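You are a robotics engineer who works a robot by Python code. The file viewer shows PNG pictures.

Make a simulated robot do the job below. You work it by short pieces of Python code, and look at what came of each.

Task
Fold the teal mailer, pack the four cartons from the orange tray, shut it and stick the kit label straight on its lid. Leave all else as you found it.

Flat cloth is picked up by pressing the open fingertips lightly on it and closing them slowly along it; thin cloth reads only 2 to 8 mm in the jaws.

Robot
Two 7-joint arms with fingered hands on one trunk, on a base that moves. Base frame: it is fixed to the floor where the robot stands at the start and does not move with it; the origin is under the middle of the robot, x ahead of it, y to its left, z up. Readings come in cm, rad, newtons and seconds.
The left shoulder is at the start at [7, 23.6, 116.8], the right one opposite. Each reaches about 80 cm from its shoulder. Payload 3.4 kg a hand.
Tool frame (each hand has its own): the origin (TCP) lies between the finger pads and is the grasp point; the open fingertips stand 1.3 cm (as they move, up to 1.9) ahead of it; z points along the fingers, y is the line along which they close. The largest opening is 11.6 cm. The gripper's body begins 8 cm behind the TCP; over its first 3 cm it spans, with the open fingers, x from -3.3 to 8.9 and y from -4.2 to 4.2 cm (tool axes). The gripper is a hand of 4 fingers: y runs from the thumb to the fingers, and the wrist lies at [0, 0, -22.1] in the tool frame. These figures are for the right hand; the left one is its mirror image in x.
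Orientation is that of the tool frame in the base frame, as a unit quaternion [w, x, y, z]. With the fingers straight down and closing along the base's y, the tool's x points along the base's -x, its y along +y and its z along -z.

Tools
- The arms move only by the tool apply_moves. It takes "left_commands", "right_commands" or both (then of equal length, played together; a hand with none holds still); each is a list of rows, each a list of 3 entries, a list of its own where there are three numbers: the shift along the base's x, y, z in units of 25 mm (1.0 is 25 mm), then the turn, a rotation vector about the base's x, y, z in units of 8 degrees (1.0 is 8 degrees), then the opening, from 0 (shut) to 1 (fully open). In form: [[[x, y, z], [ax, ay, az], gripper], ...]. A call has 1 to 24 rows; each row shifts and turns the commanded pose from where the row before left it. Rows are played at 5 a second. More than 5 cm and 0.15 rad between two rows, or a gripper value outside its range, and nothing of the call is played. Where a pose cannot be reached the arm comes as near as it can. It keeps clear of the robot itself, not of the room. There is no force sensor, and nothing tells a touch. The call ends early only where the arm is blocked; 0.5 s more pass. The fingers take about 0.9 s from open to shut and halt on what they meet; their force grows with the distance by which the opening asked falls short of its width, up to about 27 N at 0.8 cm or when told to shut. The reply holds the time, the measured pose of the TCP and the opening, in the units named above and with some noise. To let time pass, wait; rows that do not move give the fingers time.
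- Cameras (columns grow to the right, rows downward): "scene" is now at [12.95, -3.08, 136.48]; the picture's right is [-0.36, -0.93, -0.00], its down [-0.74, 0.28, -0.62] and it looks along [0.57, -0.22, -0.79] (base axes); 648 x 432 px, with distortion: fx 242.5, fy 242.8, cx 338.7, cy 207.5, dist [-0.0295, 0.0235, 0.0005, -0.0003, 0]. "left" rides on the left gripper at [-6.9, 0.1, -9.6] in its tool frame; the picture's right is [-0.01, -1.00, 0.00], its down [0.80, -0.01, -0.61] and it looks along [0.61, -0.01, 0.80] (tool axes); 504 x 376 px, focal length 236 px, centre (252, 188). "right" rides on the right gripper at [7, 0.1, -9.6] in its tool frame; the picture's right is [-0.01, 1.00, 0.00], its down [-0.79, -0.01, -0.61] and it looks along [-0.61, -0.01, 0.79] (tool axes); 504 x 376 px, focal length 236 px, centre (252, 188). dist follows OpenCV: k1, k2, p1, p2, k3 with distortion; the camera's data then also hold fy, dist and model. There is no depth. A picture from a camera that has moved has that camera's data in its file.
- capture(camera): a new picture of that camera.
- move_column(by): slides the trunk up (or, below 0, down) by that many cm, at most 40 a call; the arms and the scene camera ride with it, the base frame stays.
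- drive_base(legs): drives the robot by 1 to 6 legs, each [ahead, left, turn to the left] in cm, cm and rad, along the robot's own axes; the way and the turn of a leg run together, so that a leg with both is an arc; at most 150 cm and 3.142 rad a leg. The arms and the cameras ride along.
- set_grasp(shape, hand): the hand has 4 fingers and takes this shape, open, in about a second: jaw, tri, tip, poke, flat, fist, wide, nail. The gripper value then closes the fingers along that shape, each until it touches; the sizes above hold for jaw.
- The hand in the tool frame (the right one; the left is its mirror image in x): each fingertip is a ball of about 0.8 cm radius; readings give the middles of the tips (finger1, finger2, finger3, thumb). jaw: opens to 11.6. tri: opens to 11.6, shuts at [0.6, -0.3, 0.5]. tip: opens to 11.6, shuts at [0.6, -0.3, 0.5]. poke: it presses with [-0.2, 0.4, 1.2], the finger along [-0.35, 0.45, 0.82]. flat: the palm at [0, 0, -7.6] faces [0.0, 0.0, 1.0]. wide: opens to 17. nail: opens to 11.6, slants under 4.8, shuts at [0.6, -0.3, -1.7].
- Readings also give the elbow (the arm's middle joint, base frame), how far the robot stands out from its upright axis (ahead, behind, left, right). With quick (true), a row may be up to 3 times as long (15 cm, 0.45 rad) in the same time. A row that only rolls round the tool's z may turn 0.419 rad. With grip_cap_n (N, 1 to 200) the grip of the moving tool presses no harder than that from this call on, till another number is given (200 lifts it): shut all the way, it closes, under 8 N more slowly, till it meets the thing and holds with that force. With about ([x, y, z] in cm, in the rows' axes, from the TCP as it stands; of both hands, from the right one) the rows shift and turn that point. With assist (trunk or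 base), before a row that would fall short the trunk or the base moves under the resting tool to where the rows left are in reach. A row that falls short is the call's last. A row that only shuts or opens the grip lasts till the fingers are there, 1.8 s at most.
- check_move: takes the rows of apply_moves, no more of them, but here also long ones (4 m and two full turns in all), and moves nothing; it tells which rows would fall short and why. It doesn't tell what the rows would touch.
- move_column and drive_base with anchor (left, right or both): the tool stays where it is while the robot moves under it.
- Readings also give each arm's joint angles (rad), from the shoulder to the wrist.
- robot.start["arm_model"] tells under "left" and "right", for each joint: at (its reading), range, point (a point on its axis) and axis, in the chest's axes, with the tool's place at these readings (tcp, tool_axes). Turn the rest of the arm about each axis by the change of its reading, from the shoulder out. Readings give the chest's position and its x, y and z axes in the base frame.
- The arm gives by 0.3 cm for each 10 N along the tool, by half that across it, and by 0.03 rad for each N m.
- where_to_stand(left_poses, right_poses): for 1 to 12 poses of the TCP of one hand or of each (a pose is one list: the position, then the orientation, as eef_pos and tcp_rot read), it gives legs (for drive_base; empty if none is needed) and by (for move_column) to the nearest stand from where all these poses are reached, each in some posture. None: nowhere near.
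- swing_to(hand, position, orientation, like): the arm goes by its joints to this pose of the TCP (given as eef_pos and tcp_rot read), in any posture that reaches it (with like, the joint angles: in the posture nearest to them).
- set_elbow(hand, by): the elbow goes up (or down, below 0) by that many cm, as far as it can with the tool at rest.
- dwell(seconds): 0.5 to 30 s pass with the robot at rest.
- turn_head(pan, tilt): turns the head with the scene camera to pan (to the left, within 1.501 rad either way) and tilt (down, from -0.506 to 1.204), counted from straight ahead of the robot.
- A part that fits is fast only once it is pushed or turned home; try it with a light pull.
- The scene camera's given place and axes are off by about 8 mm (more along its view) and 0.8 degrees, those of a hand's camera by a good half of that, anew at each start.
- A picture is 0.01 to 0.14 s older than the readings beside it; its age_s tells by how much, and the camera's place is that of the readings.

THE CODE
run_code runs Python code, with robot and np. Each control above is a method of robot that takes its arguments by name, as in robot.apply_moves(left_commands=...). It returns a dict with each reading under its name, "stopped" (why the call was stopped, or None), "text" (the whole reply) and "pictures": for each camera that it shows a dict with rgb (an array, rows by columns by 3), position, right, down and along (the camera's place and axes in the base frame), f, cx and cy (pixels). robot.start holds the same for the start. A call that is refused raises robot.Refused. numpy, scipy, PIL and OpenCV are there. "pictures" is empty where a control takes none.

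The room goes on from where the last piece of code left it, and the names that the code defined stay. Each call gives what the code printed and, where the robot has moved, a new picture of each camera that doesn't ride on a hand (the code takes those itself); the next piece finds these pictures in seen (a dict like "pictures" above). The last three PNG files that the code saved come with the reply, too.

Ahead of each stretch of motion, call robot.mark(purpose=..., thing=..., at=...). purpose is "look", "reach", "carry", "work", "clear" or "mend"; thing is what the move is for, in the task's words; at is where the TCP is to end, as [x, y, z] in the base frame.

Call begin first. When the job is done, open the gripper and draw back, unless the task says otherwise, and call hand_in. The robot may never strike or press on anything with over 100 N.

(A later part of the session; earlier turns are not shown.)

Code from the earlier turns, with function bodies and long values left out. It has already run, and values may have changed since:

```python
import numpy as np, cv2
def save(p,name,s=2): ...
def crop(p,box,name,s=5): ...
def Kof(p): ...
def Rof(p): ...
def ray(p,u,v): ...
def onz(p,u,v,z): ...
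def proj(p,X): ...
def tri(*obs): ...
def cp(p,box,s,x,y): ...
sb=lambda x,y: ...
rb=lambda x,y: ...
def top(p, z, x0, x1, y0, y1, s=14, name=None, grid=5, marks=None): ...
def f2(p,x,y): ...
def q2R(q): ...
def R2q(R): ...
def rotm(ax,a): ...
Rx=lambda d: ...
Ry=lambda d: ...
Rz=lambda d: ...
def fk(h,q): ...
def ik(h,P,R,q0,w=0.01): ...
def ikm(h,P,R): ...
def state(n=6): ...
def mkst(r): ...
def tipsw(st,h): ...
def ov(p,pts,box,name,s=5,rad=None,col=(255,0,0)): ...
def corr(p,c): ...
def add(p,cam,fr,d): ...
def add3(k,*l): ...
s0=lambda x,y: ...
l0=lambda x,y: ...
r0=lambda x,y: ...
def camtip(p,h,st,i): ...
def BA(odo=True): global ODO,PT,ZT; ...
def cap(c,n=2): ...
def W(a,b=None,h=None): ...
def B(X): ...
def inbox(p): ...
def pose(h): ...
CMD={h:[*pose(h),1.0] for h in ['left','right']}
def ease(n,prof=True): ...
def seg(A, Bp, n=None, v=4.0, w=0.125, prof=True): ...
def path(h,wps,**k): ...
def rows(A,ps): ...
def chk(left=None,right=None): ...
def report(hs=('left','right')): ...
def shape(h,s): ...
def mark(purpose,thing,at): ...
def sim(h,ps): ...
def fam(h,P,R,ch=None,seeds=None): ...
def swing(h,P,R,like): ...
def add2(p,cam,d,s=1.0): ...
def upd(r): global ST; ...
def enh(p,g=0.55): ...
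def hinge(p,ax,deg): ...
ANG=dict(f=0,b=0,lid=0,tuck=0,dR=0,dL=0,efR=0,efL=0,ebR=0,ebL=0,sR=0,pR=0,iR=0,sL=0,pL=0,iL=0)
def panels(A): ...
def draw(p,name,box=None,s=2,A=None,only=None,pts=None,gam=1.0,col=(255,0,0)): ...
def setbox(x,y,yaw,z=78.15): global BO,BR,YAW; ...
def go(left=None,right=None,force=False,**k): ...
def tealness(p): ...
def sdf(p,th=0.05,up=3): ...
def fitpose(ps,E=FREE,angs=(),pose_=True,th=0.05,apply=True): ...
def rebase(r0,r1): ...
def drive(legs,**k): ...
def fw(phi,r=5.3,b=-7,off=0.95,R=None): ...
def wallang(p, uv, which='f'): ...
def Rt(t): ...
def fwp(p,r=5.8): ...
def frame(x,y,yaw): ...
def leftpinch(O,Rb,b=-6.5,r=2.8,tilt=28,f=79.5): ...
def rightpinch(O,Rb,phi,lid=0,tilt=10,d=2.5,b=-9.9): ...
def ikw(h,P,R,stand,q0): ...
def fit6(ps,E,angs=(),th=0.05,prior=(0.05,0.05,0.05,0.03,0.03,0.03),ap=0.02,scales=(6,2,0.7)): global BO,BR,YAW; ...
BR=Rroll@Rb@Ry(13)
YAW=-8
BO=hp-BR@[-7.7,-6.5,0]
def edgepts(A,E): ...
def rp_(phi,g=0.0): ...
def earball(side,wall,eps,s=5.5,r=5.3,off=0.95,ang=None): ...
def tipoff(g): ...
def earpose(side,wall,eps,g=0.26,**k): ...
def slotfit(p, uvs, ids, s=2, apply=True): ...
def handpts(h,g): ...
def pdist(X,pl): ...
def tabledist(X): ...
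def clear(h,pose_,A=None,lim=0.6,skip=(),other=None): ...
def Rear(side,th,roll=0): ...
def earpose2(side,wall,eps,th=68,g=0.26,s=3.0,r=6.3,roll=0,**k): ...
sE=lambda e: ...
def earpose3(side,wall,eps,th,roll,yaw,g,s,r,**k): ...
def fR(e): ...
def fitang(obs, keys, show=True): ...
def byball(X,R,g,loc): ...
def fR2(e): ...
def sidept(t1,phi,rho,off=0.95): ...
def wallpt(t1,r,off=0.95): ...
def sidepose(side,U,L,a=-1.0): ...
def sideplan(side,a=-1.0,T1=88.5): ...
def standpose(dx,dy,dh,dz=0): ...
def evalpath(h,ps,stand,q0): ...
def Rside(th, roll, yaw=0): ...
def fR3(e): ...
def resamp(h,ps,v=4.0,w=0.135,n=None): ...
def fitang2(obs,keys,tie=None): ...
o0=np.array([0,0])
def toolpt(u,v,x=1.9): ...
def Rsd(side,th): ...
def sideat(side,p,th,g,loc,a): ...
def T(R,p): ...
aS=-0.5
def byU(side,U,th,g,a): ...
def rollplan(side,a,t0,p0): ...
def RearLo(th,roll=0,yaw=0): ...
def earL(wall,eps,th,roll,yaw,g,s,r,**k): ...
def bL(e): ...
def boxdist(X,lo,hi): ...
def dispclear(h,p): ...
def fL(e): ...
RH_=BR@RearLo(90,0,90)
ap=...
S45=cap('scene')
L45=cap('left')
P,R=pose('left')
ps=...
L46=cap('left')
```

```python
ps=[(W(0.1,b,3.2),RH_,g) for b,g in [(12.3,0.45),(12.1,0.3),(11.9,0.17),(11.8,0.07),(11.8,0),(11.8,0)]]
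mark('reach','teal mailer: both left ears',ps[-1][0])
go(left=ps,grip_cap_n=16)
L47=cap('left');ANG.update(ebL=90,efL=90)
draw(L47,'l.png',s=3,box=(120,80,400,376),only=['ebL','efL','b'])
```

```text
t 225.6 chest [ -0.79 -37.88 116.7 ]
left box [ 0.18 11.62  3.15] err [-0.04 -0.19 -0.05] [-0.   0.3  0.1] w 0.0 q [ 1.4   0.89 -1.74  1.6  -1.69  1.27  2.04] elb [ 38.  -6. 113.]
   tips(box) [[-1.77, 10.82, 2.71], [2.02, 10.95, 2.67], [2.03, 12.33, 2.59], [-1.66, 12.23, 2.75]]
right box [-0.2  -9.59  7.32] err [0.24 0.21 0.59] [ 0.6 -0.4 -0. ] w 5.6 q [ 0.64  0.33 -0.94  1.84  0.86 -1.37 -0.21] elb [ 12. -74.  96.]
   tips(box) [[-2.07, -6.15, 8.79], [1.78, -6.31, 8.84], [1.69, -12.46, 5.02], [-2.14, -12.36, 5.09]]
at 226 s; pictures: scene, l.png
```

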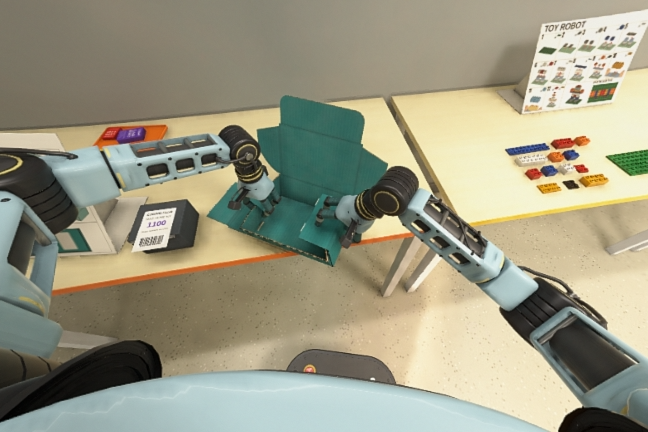

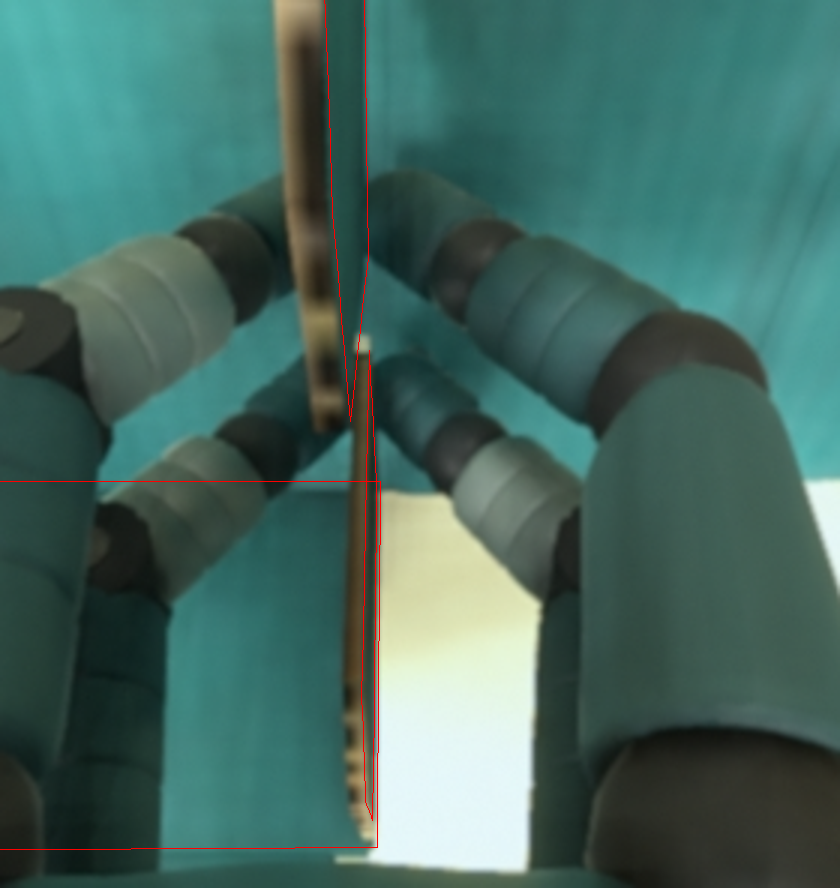

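```python
lp=[(W(0.1,11.85,h),RH_,0) for h in [3.1,2.6,2.0,1.45,1.0,0.7]]
ph=sidepose('R',np.array([-5.4,9.0]),np.array([0.8,4.5]),aS)
rp=seg(tuple(CMD['right']),ph,2,prof=False)
mark('work','teal mailer: front and back walls',lp[-1][0])
go(left=lp,right=rp)
S48=cap('scene');L48=cap('left');R48=cap('right');ANG.update(f=89,b=89,efR=92,ebR=92,sR=90)
fitpose([S48],{'tuck':[1,2,3,4,5],'dR':[4,5],'iL':[0,1]},angs=('b','lid'),apply=False)
draw(S48,'s.png',box=(190,80,410,290),s=5);draw(L48,'l.png',s=2,only=['ebL','efL','b','f']);draw(R48,'r.png',s=2,only=['sR','pR','iR','efR','f'])
```

```text
t 227.4 chest [ -1.   -37.95 116.75]
left box [ 0.32 11.58  1.52] err [ 0.03 -0.35  0.82] [-0.2  0.1  0.2] w 0.05 q [ 1.36  0.87 -1.75  1.56 -1.7   1.23  2.03] elb [ 38.  -6. 112.]
   tips(box) [[-1.52, 10.87, 1.09], [2.17, 10.91, 1.04], [2.16, 12.15, 1.1], [-1.52, 12.18, 1.1]]
right box [ -0.43 -10.17   7.26] err [-0.   -0.12  0.14] [-0.2 -0.3 -0.2] w 6.09 q [ 0.58  0.38 -0.92  1.88  0.88 -1.29 -0.26] elb [ 11. -75.  96.]
   tips(box) [[-2.27, -6.8, 9.14], [1.48, -6.86, 9.09], [1.43, -13.04, 4.62], [-2.26, -13.09, 4.63]]
fit [ 47.6  -38.59 -34.91  82.29   4.88  -0.38] inliers 1.0
at 227 s; pictures: scene, s.png, l.png, r.png
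```

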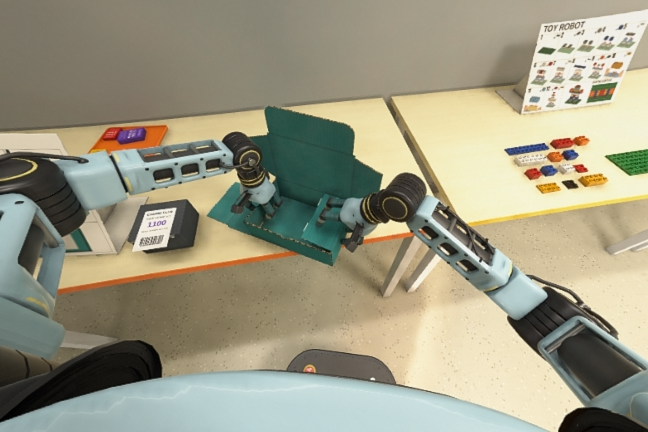

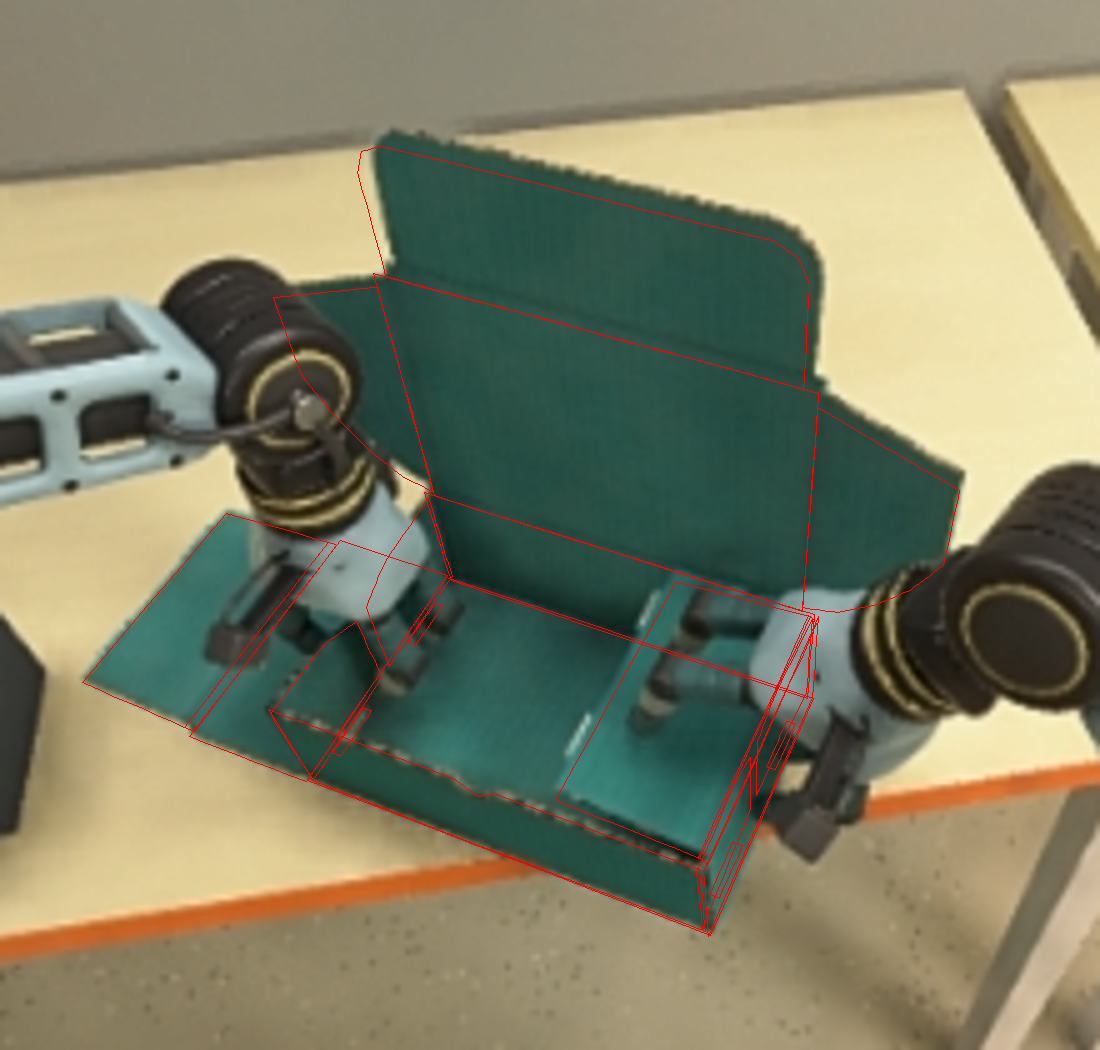

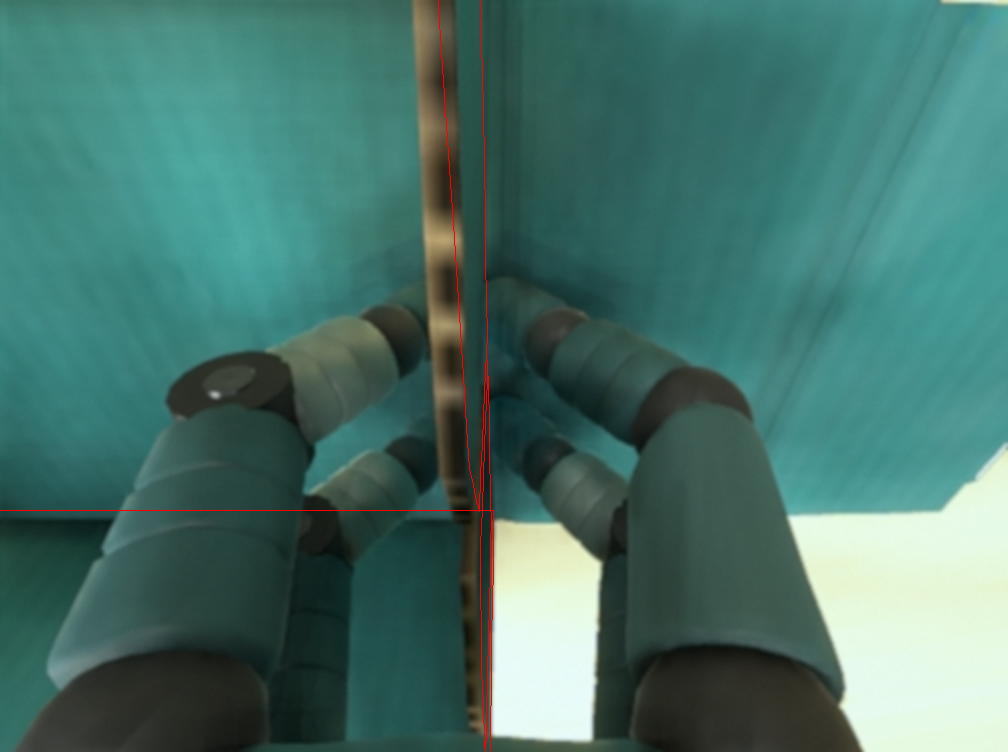

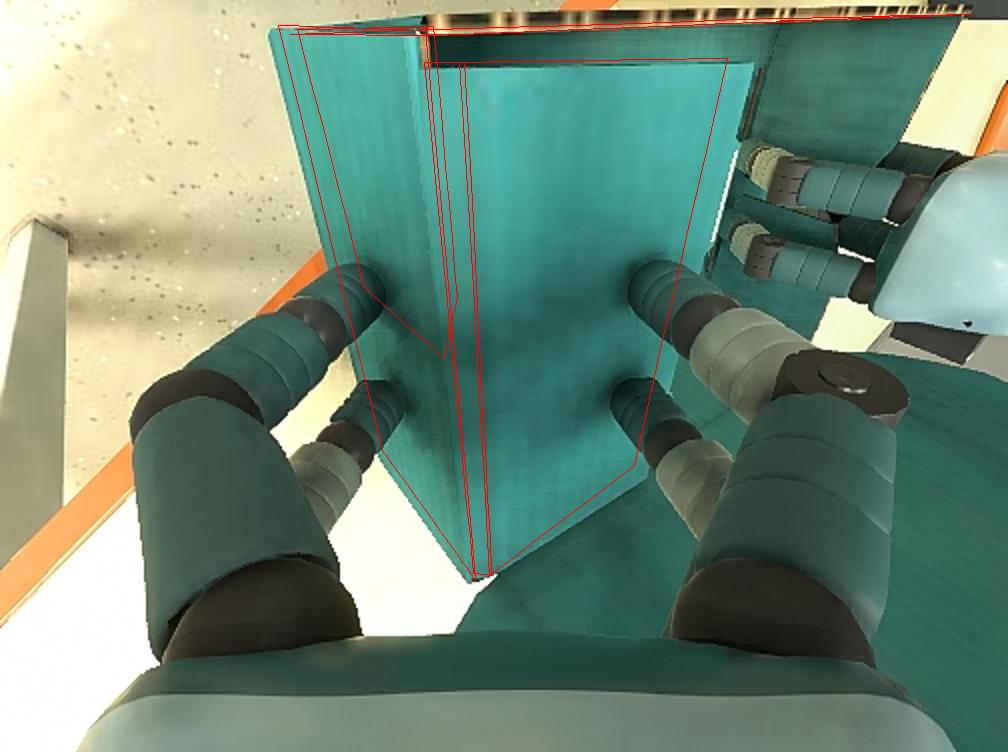

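```python
def rollpose(side,ph,a,T1=89): return sidepose(side,sidept(T1,ph,np.interp(ph,[74,135,175],[5.5,4.3,4.4])),wallpt(T1,np.interp(ph,[85,170],[4.6,3.2])),a)
ps=[rollpose('R',ph,aS) for ph in [98,109,120,131,142]]
mark('work','teal mailer: right inner panel',rollpose('R',178,aS)[0])
go(right=ps)
S49=cap('scene');R49=cap('right');ANG.update(b=86,lid=1,sR=89,pR=71,iR=71,efR=90,ebR=90)
draw(S49,'s.png',box=(250,130,410,290),s=6);draw(R49,'r.png',s=2,only=['sR','pR','iR','efR','f'])
```

```text
t 229.0 chest [ -0.98 -37.91 116.74]
left box [ 0.32 11.58  1.52] err [ 0.03 -0.35  0.82] [-0.2  0.1  0.2] w 0.05 q [ 1.36  0.87 -1.75  1.56 -1.7   1.23  2.03] elb [ 38.  -6. 112.]
   tips(box) [[-1.51, 10.87, 1.09], [2.18, 10.91, 1.04], [2.17, 12.15, 1.1], [-1.51, 12.18, 1.1]]
right box [ -0.34 -10.82   5.  ] err [ 0.11 -0.12  0.26] [-0.3 -0.1 -0.1] w 3.75 q [ 0.73  0.24 -1.03  1.72  0.82 -1.55 -0.18] elb [ 15. -73.  97.]
   tips(box) [[-2.33, -8.53, 5.34], [1.67, -8.41, 5.47], [1.54, -13.03, 3.93], [-2.13, -13.15, 3.85]]
at 230 s; pictures: scene, s.png, r.png
```

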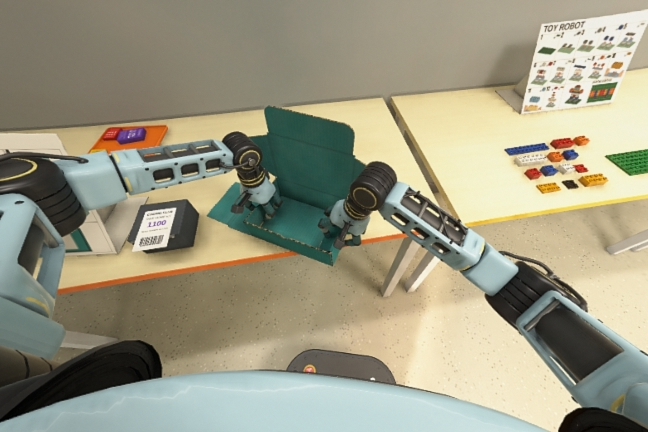

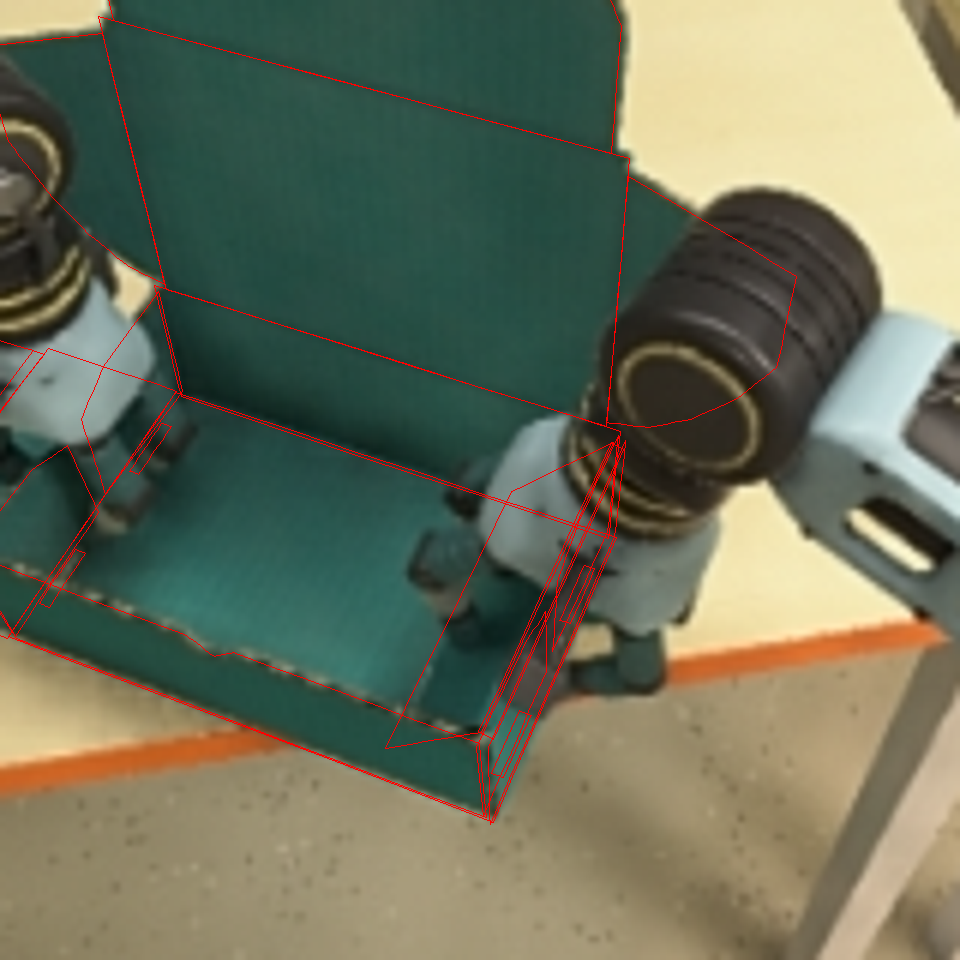

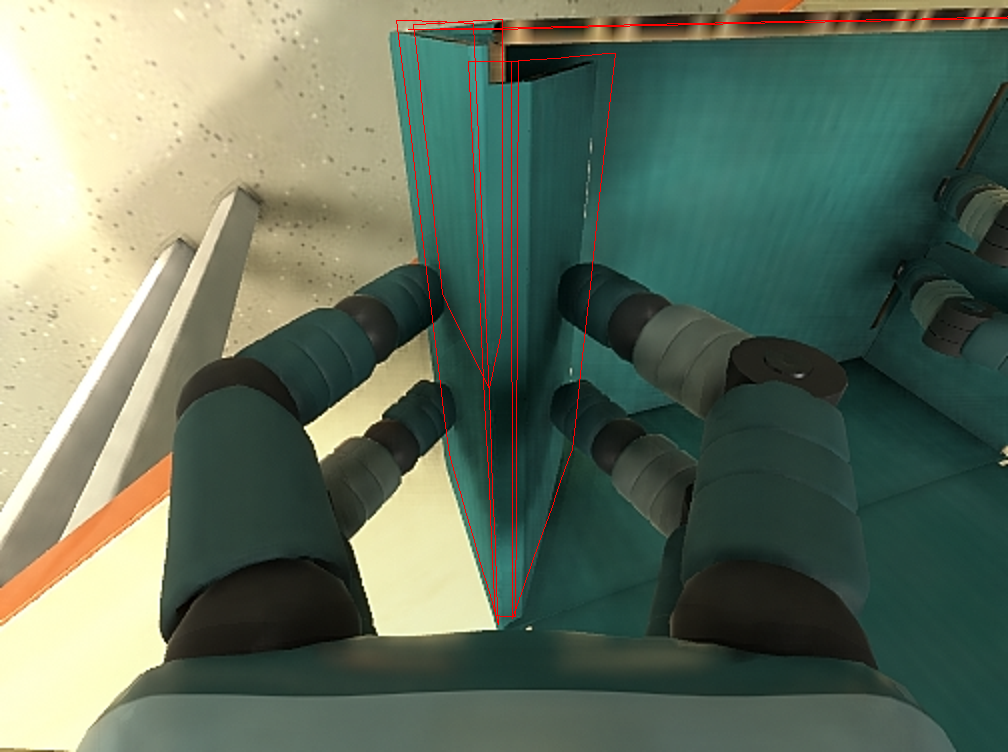

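```python
ps=[rollpose('R',ph,aS) for ph in [152,161,169,175,179]]
e=ps[-1];ps+=[(e[0],e[1],0.04),(e[0],e[1],0.0),(e[0],e[1],0.0)]
go(right=ps)
S50=cap('scene');R50=cap('right');ANG.update(sR=90,pR=90,iR=90)
draw(S50,'s.png',box=(250,130,410,290),s=6);draw(R50,'r.png',s=2,only=['sR','pR','iR','slot0R','slot1R']);crop(R50,(200,0,330,330),'r2.png',4)
```

```text
t 231.8 chest [ -0.96 -37.81 116.61]
left box [ 0.11 11.51  1.51] err [-0.18 -0.28  0.81] [-0.4  0.2  0.1] w 0.05 q [ 1.36  0.87 -1.75  1.56 -1.7   1.23  2.03] elb [ 38.  -6. 112.]
   tips(box) [[-1.73, 10.81, 1.09], [1.96, 10.84, 1.04], [1.96, 12.08, 1.09], [-1.72, 12.12, 1.1]]
right box [ -0.44 -11.36   4.37] err [0.32 0.37 0.75] [ 0.6 -0.8  0.3] w 2.56 q [ 0.82  0.15 -1.1   1.58  0.82 -1.7  -0.16] elb [ 17. -71.  99.]
   tips(box) [[-2.35, -9.99, 4.29], [1.39, -9.94, 4.39], [1.39, -12.81, 4.0], [-2.36, -12.82, 3.91]]
at 232 s; pictures: scene, s.png, r.png, r2.png
```

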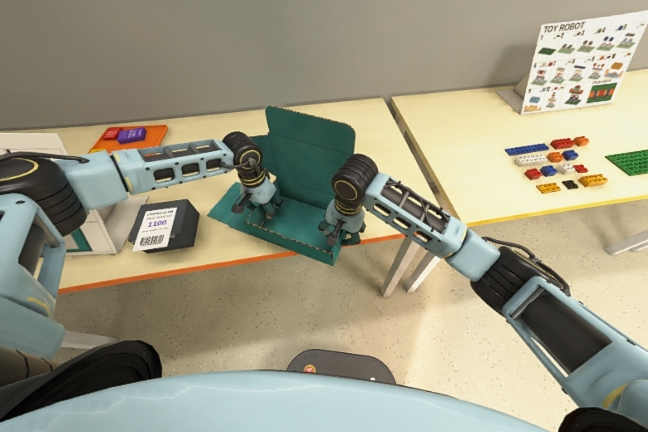

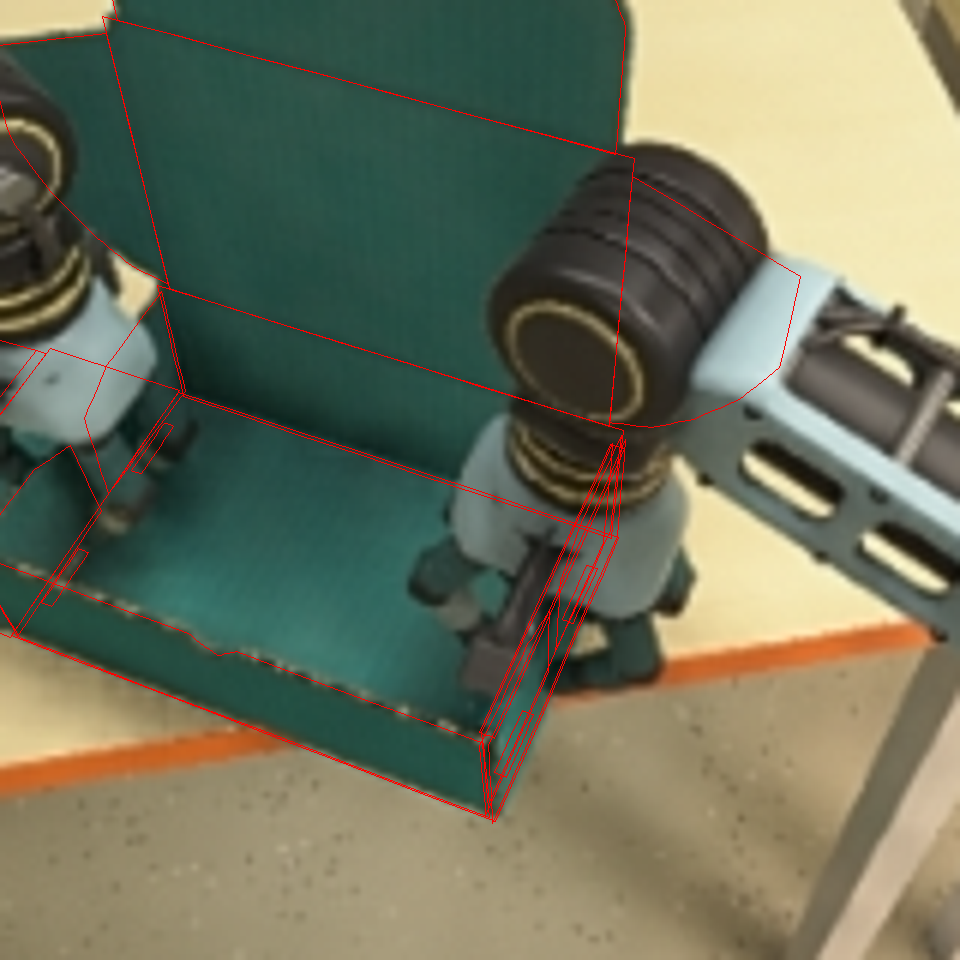

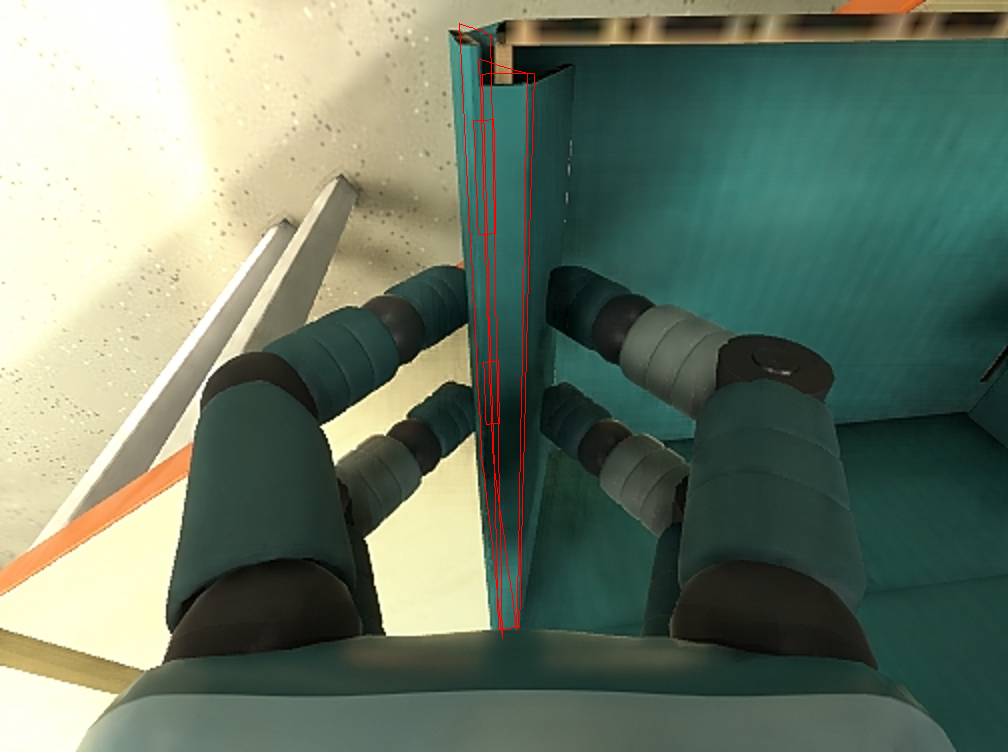

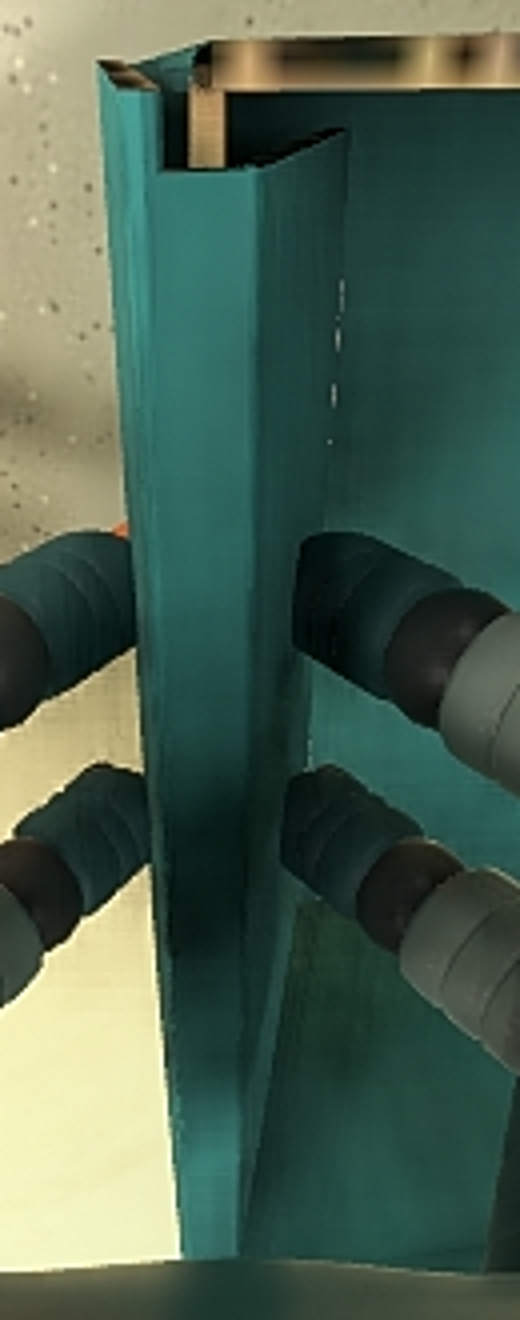

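```python
UL=[((-2.5,4.3),(1.0,4.0)),((-3.0,3.9),(1.05,3.7)),((-3.4,2.7),(1.05,2.6)),((-3.75,1.5),(1.05,1.5)),((-3.1,1.45),(1.0,1.45)),((-2.4,1.55),(0.95,1.55)),((-1.7,1.7),(0.9,1.7))]
ps=[sidepose('R',np.array(u),np.array(l),aS) for u,l in UL]
e=ps[-1];ps+=[(e[0],e[1],0.03),(e[0],e[1],0.0),(e[0],e[1],0.0)]
mark('work','teal mailer: right inner panel tabs',e[0])
go(right=ps)
S51=cap('scene');R51=cap('right')
draw(S51,'s.png',box=(250,130,410,290),s=6);draw(R51,'r.png',s=2,only=['sR','pR','iR','slot0R','slot1R']);crop(R51,(200,0,330,330),'r2.png',4)
```

```text
t 234.2 chest [ -0.86 -37.95 116.67]
left box [ 0.13 11.55  1.48] err [-0.14 -0.27  0.78] [-0.3  0.3  0.1] w 0.07 q [ 1.36  0.87 -1.75  1.56 -1.7   1.23  2.03] elb [ 38.  -6. 112.]
   tips(box) [[-1.71, 10.84, 1.06], [2.02, 10.96, 1.13], [1.98, 12.12, 1.06], [-1.7, 12.15, 1.07]]
right box [ -0.42 -11.43   2.28] err [0.22 0.18 0.13] [ 0.1 -0.1  0.1] w 1.95 q [ 0.84  0.07 -1.15  1.45  0.8  -1.74 -0.16] elb [ 18. -69.  99.]
   tips(box) [[-2.36, -10.7, 2.24], [1.57, -10.59, 2.26], [1.47, -12.52, 2.08], [-2.35, -12.49, 2.23]]
at 234 s; pictures: scene, s.png, r.png, r2.png
```

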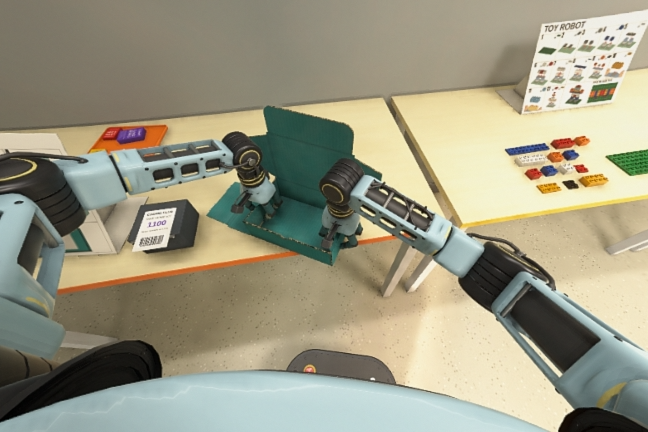

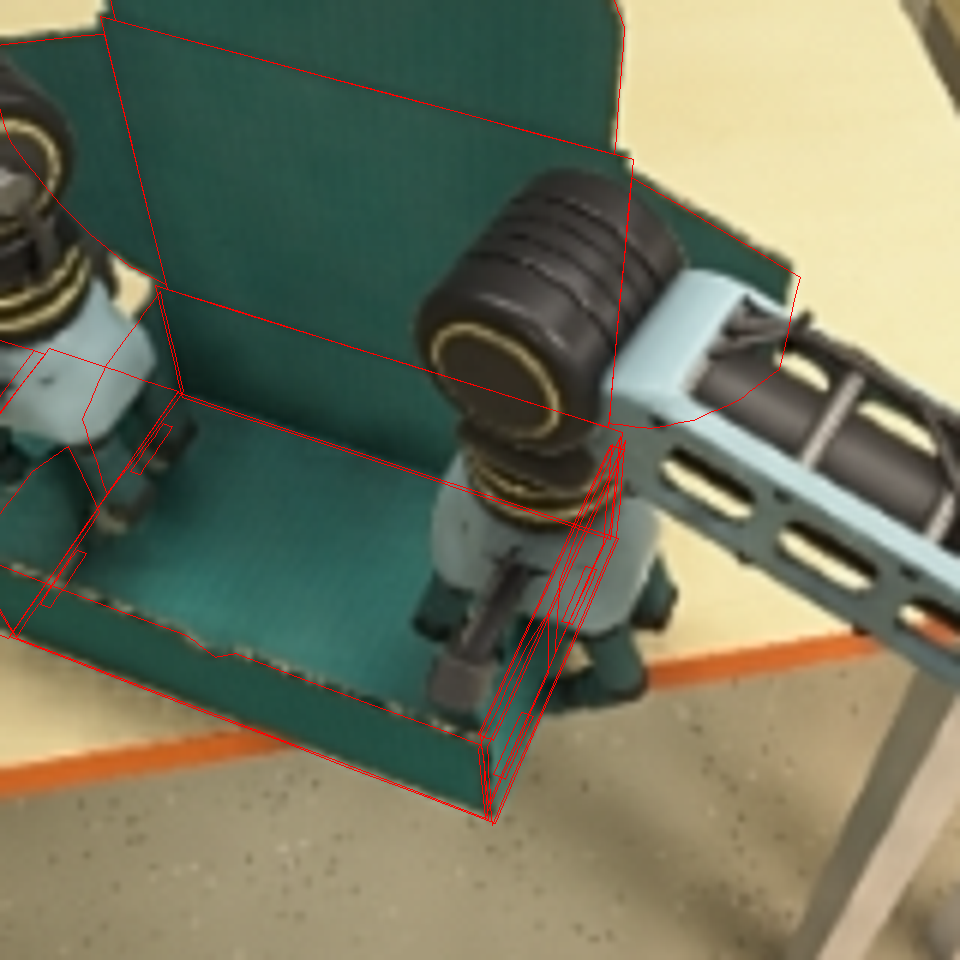

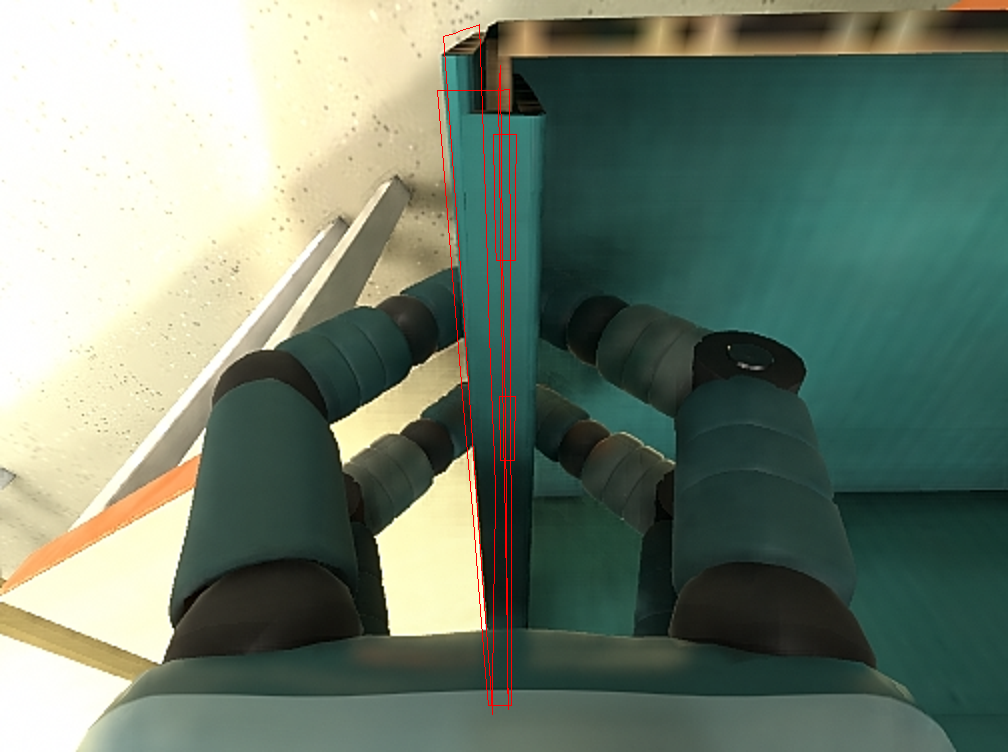

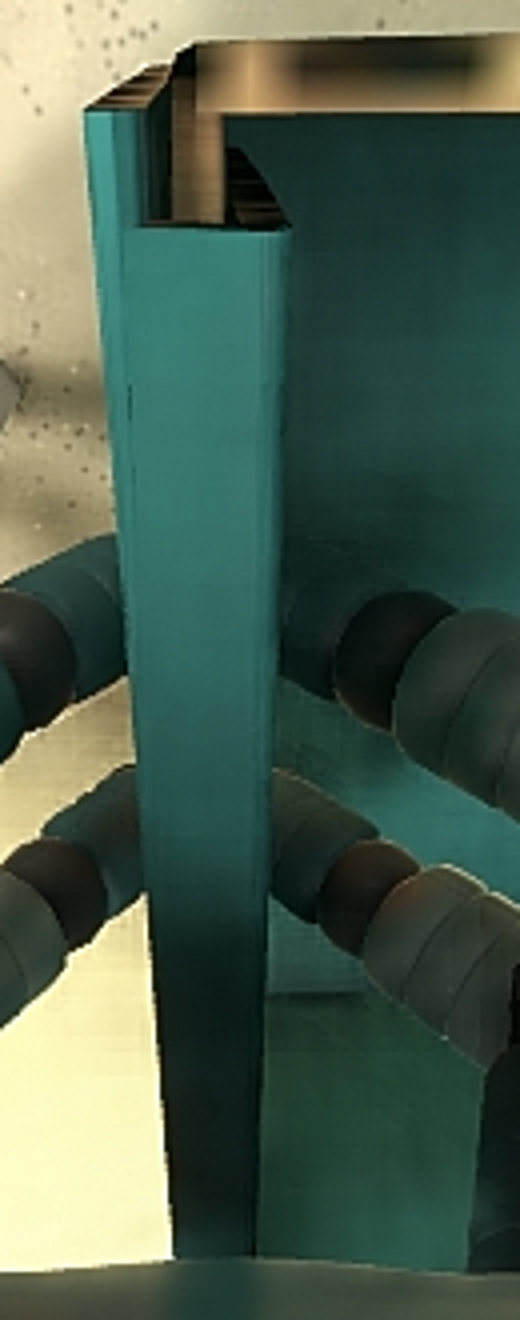

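```python
Rr=BR@Rsd('R',90)
ps=[(W(aS,-11.6,2.4),Rr,0.2),(W(aS,-11.5,2.9),Rr,0.3),(W(aS,-11.5,3.2),Rr,0.3)]
mark('work','teal mailer: right inner panel tabs',ps[-1][0])
go(right=ps)
R52=cap('right');S52=cap('scene')
draw(R52,'r.png',s=2,only=['sR','pR','iR','slot0R','slot1R']);crop(S52,(290,190,370,280),'s.png',10)
```

```text
t 236.0 chest [ -0.91 -37.99 116.67]
left box [ 0.13 11.53  1.48] err [-0.15 -0.28  0.78] [-0.2  0.2  0.1] w 0.1 q [ 1.36  0.87 -1.75  1.56 -1.7   1.23  2.03] elb [ 38.  -6. 112.]
   tips(box) [[-1.71, 10.83, 1.06], [2.02, 10.94, 1.13], [1.98, 12.1, 1.06], [-1.7, 12.14, 1.07]]
right box [ -0.36 -11.51   3.47] err [ 0.11 -0.08  0.27] [0.2 0.  0.1] w 3.51 q [ 0.86  0.07 -1.14  1.46  0.81 -1.77 -0.16] elb [ 19. -69. 100.]
   tips(box) [[-2.2, -9.06, 3.03], [1.58, -9.03, 3.15], [1.51, -14.0, 2.98], [-2.27, -14.04, 3.12]]
at 236 s; pictures: scene, r.png, s.png
```

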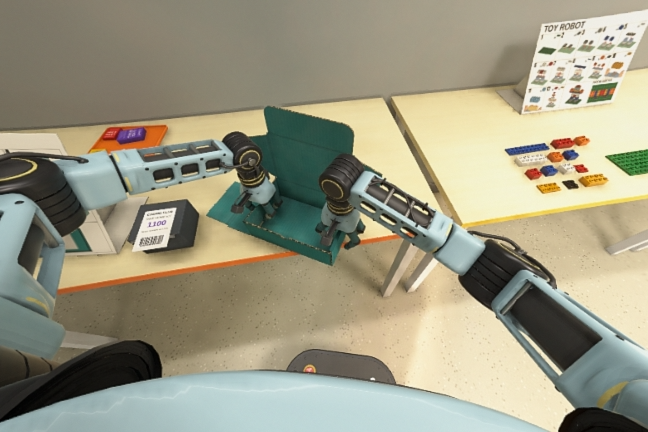

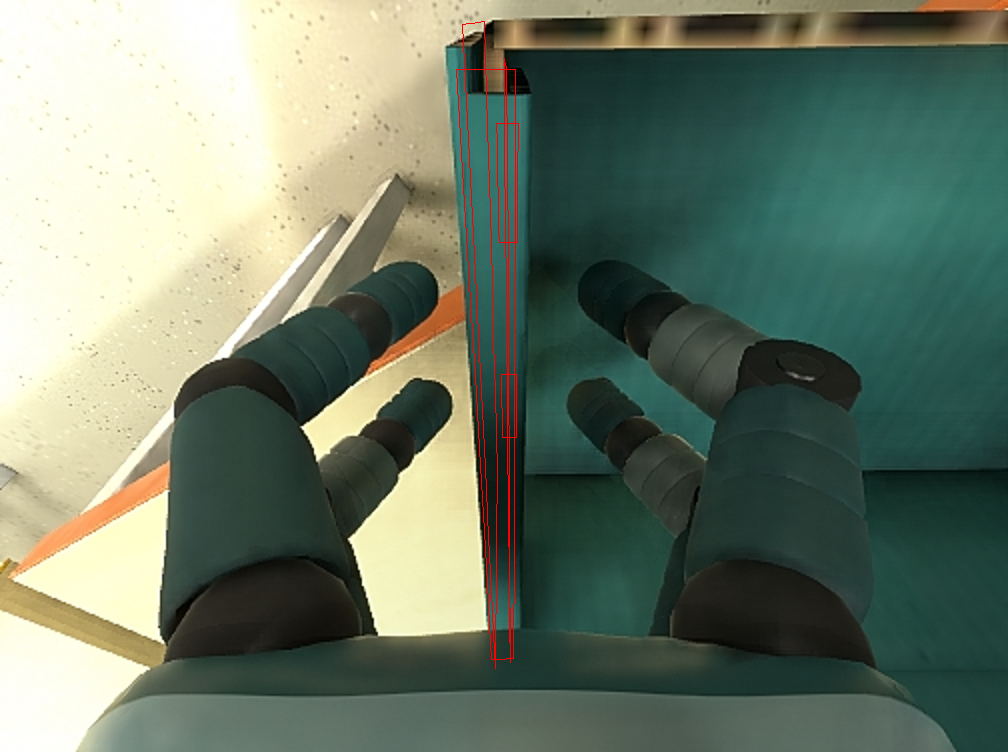

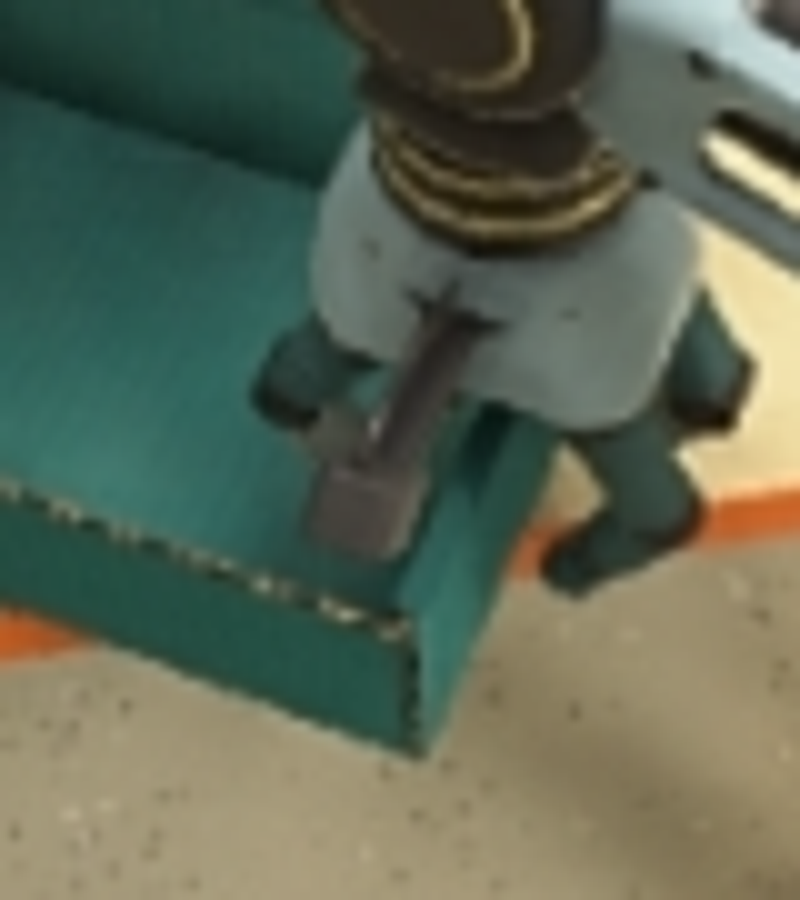

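```python
setbox(*(W(0.12,0,0)[:2]),YAW,BO[2]);ANG.update(b=85,f=86,efL=85)
def bL2(e,g=0.55,s=2.2,tilt=None):
    t=np.interp(e,[90,130],[0,11]) if tilt is None else tilt
    R=Ry(-t)@RearLo(90,0,90);X=earball('L','b',e,s=s,r=5.9)
    return W(X-R@np.array([1.9,-tipoff(g),0.45])),BR@R,g
sw=[bL2(92,0.12,1.3),bL2(94,0.3,1.8),bL2(100,0.45),bL2(112),bL2(124),bL2(135),bL2(144),bL2(151)]
Rp=(W(aS-0.1,-11.65,3.4),Rr,0.0)
for e,p in zip([92,94,100,112,124,135,144,151],sw): print(e,B(p[0]).round(1),clear('left',p,dict(ANG,ebL=e),other=Rp,lim=0.4))
mark('reach','teal mailer: right side wall',Rp[0])
go(right=[(Rp[0],Rr,0.15),Rp,Rp],rep=False)
mark('work','teal mailer: back left ear',sw[-1][0])
go(left=sw)
L53=cap('left');S53=cap('scene');ANG['ebL']=150
draw(L53,'l.png',s=2);draw(S53,'s.png',box=(190,80,410,290),s=5)
```

```text
92 [ 0.  11.   2.1] [(-0.61, 'tipc-', 'efL'), (-0.1, 'finc-', 'efL'), (0.11, 'tipo-', 'ebL')]
94 [0.  9.7 2.6] [(-0.83, 'tipc-', 'efL'), (-0.48, 'finc-', 'efL'), (0.11, 'tipo-', 'ebL')]
100 [0.  8.3 2.9] [(-1.06, 'finc-', 'efL'), (-0.43, 'tipc-', 'efL'), (0.11, 'tipo-', 'ebL'), (0.34, 'fino-', 'ebL')]
112 [0.2 6.4 2.8] [(-0.51, 'finc-', 'efL'), (0.11, 'tipo-', 'ebL'), (0.28, 'fino-', 'ebL')]
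124 [0.5 5.2 2.6] [(0.11, 'tipo-', 'ebL'), (0.32, 'fino-', 'ebL')]
135 [1.1 4.3 2.5] [(0.11, 'tipo-', 'ebL'), (0.35, 'fino-', 'ebL')]
144 [1.7 3.5 2.5] [(0.11, 'tipo-', 'ebL'), (0.35, 'fino-', 'ebL')]
151 [2.3 3.1 2.4] [(0.11, 'tipo-', 'ebL'), (0.35, 'fino-', 'ebL')]
t 240.3 chest [ -0.64 -37.77 116.82]
left box [2.41 3.18 2.37] err [ 0.19  0.02 -0.08] [ 0.1  0.  -0.1] w 5.48 q [ 1.36  0.79 -1.76  1.77 -1.94  1.14  2.37] elb [ 38.  -8. 112.]
   tips(box) [[0.7, -0.22, 1.61], [4.33, -0.26, 2.38], [4.4, 6.68, 2.39], [0.76, 6.73, 1.59]]
right box [ -0.49 -11.58   3.59] err [ 0.13 -0.    0.19] [ 0.1 -0.  -0. ] w 0.65 q [ 0.85  0.08 -1.14  1.48  0.81 -1.78 -0.15] elb [ 18. -69. 100.]
   tips(box) [[-2.41, -10.73, 3.21], [1.39, -10.63, 3.16], [1.4, -12.53, 3.11], [-2.31, -12.45, 3.14]]
at 241 s; pictures: scene, l.png, s.png
```

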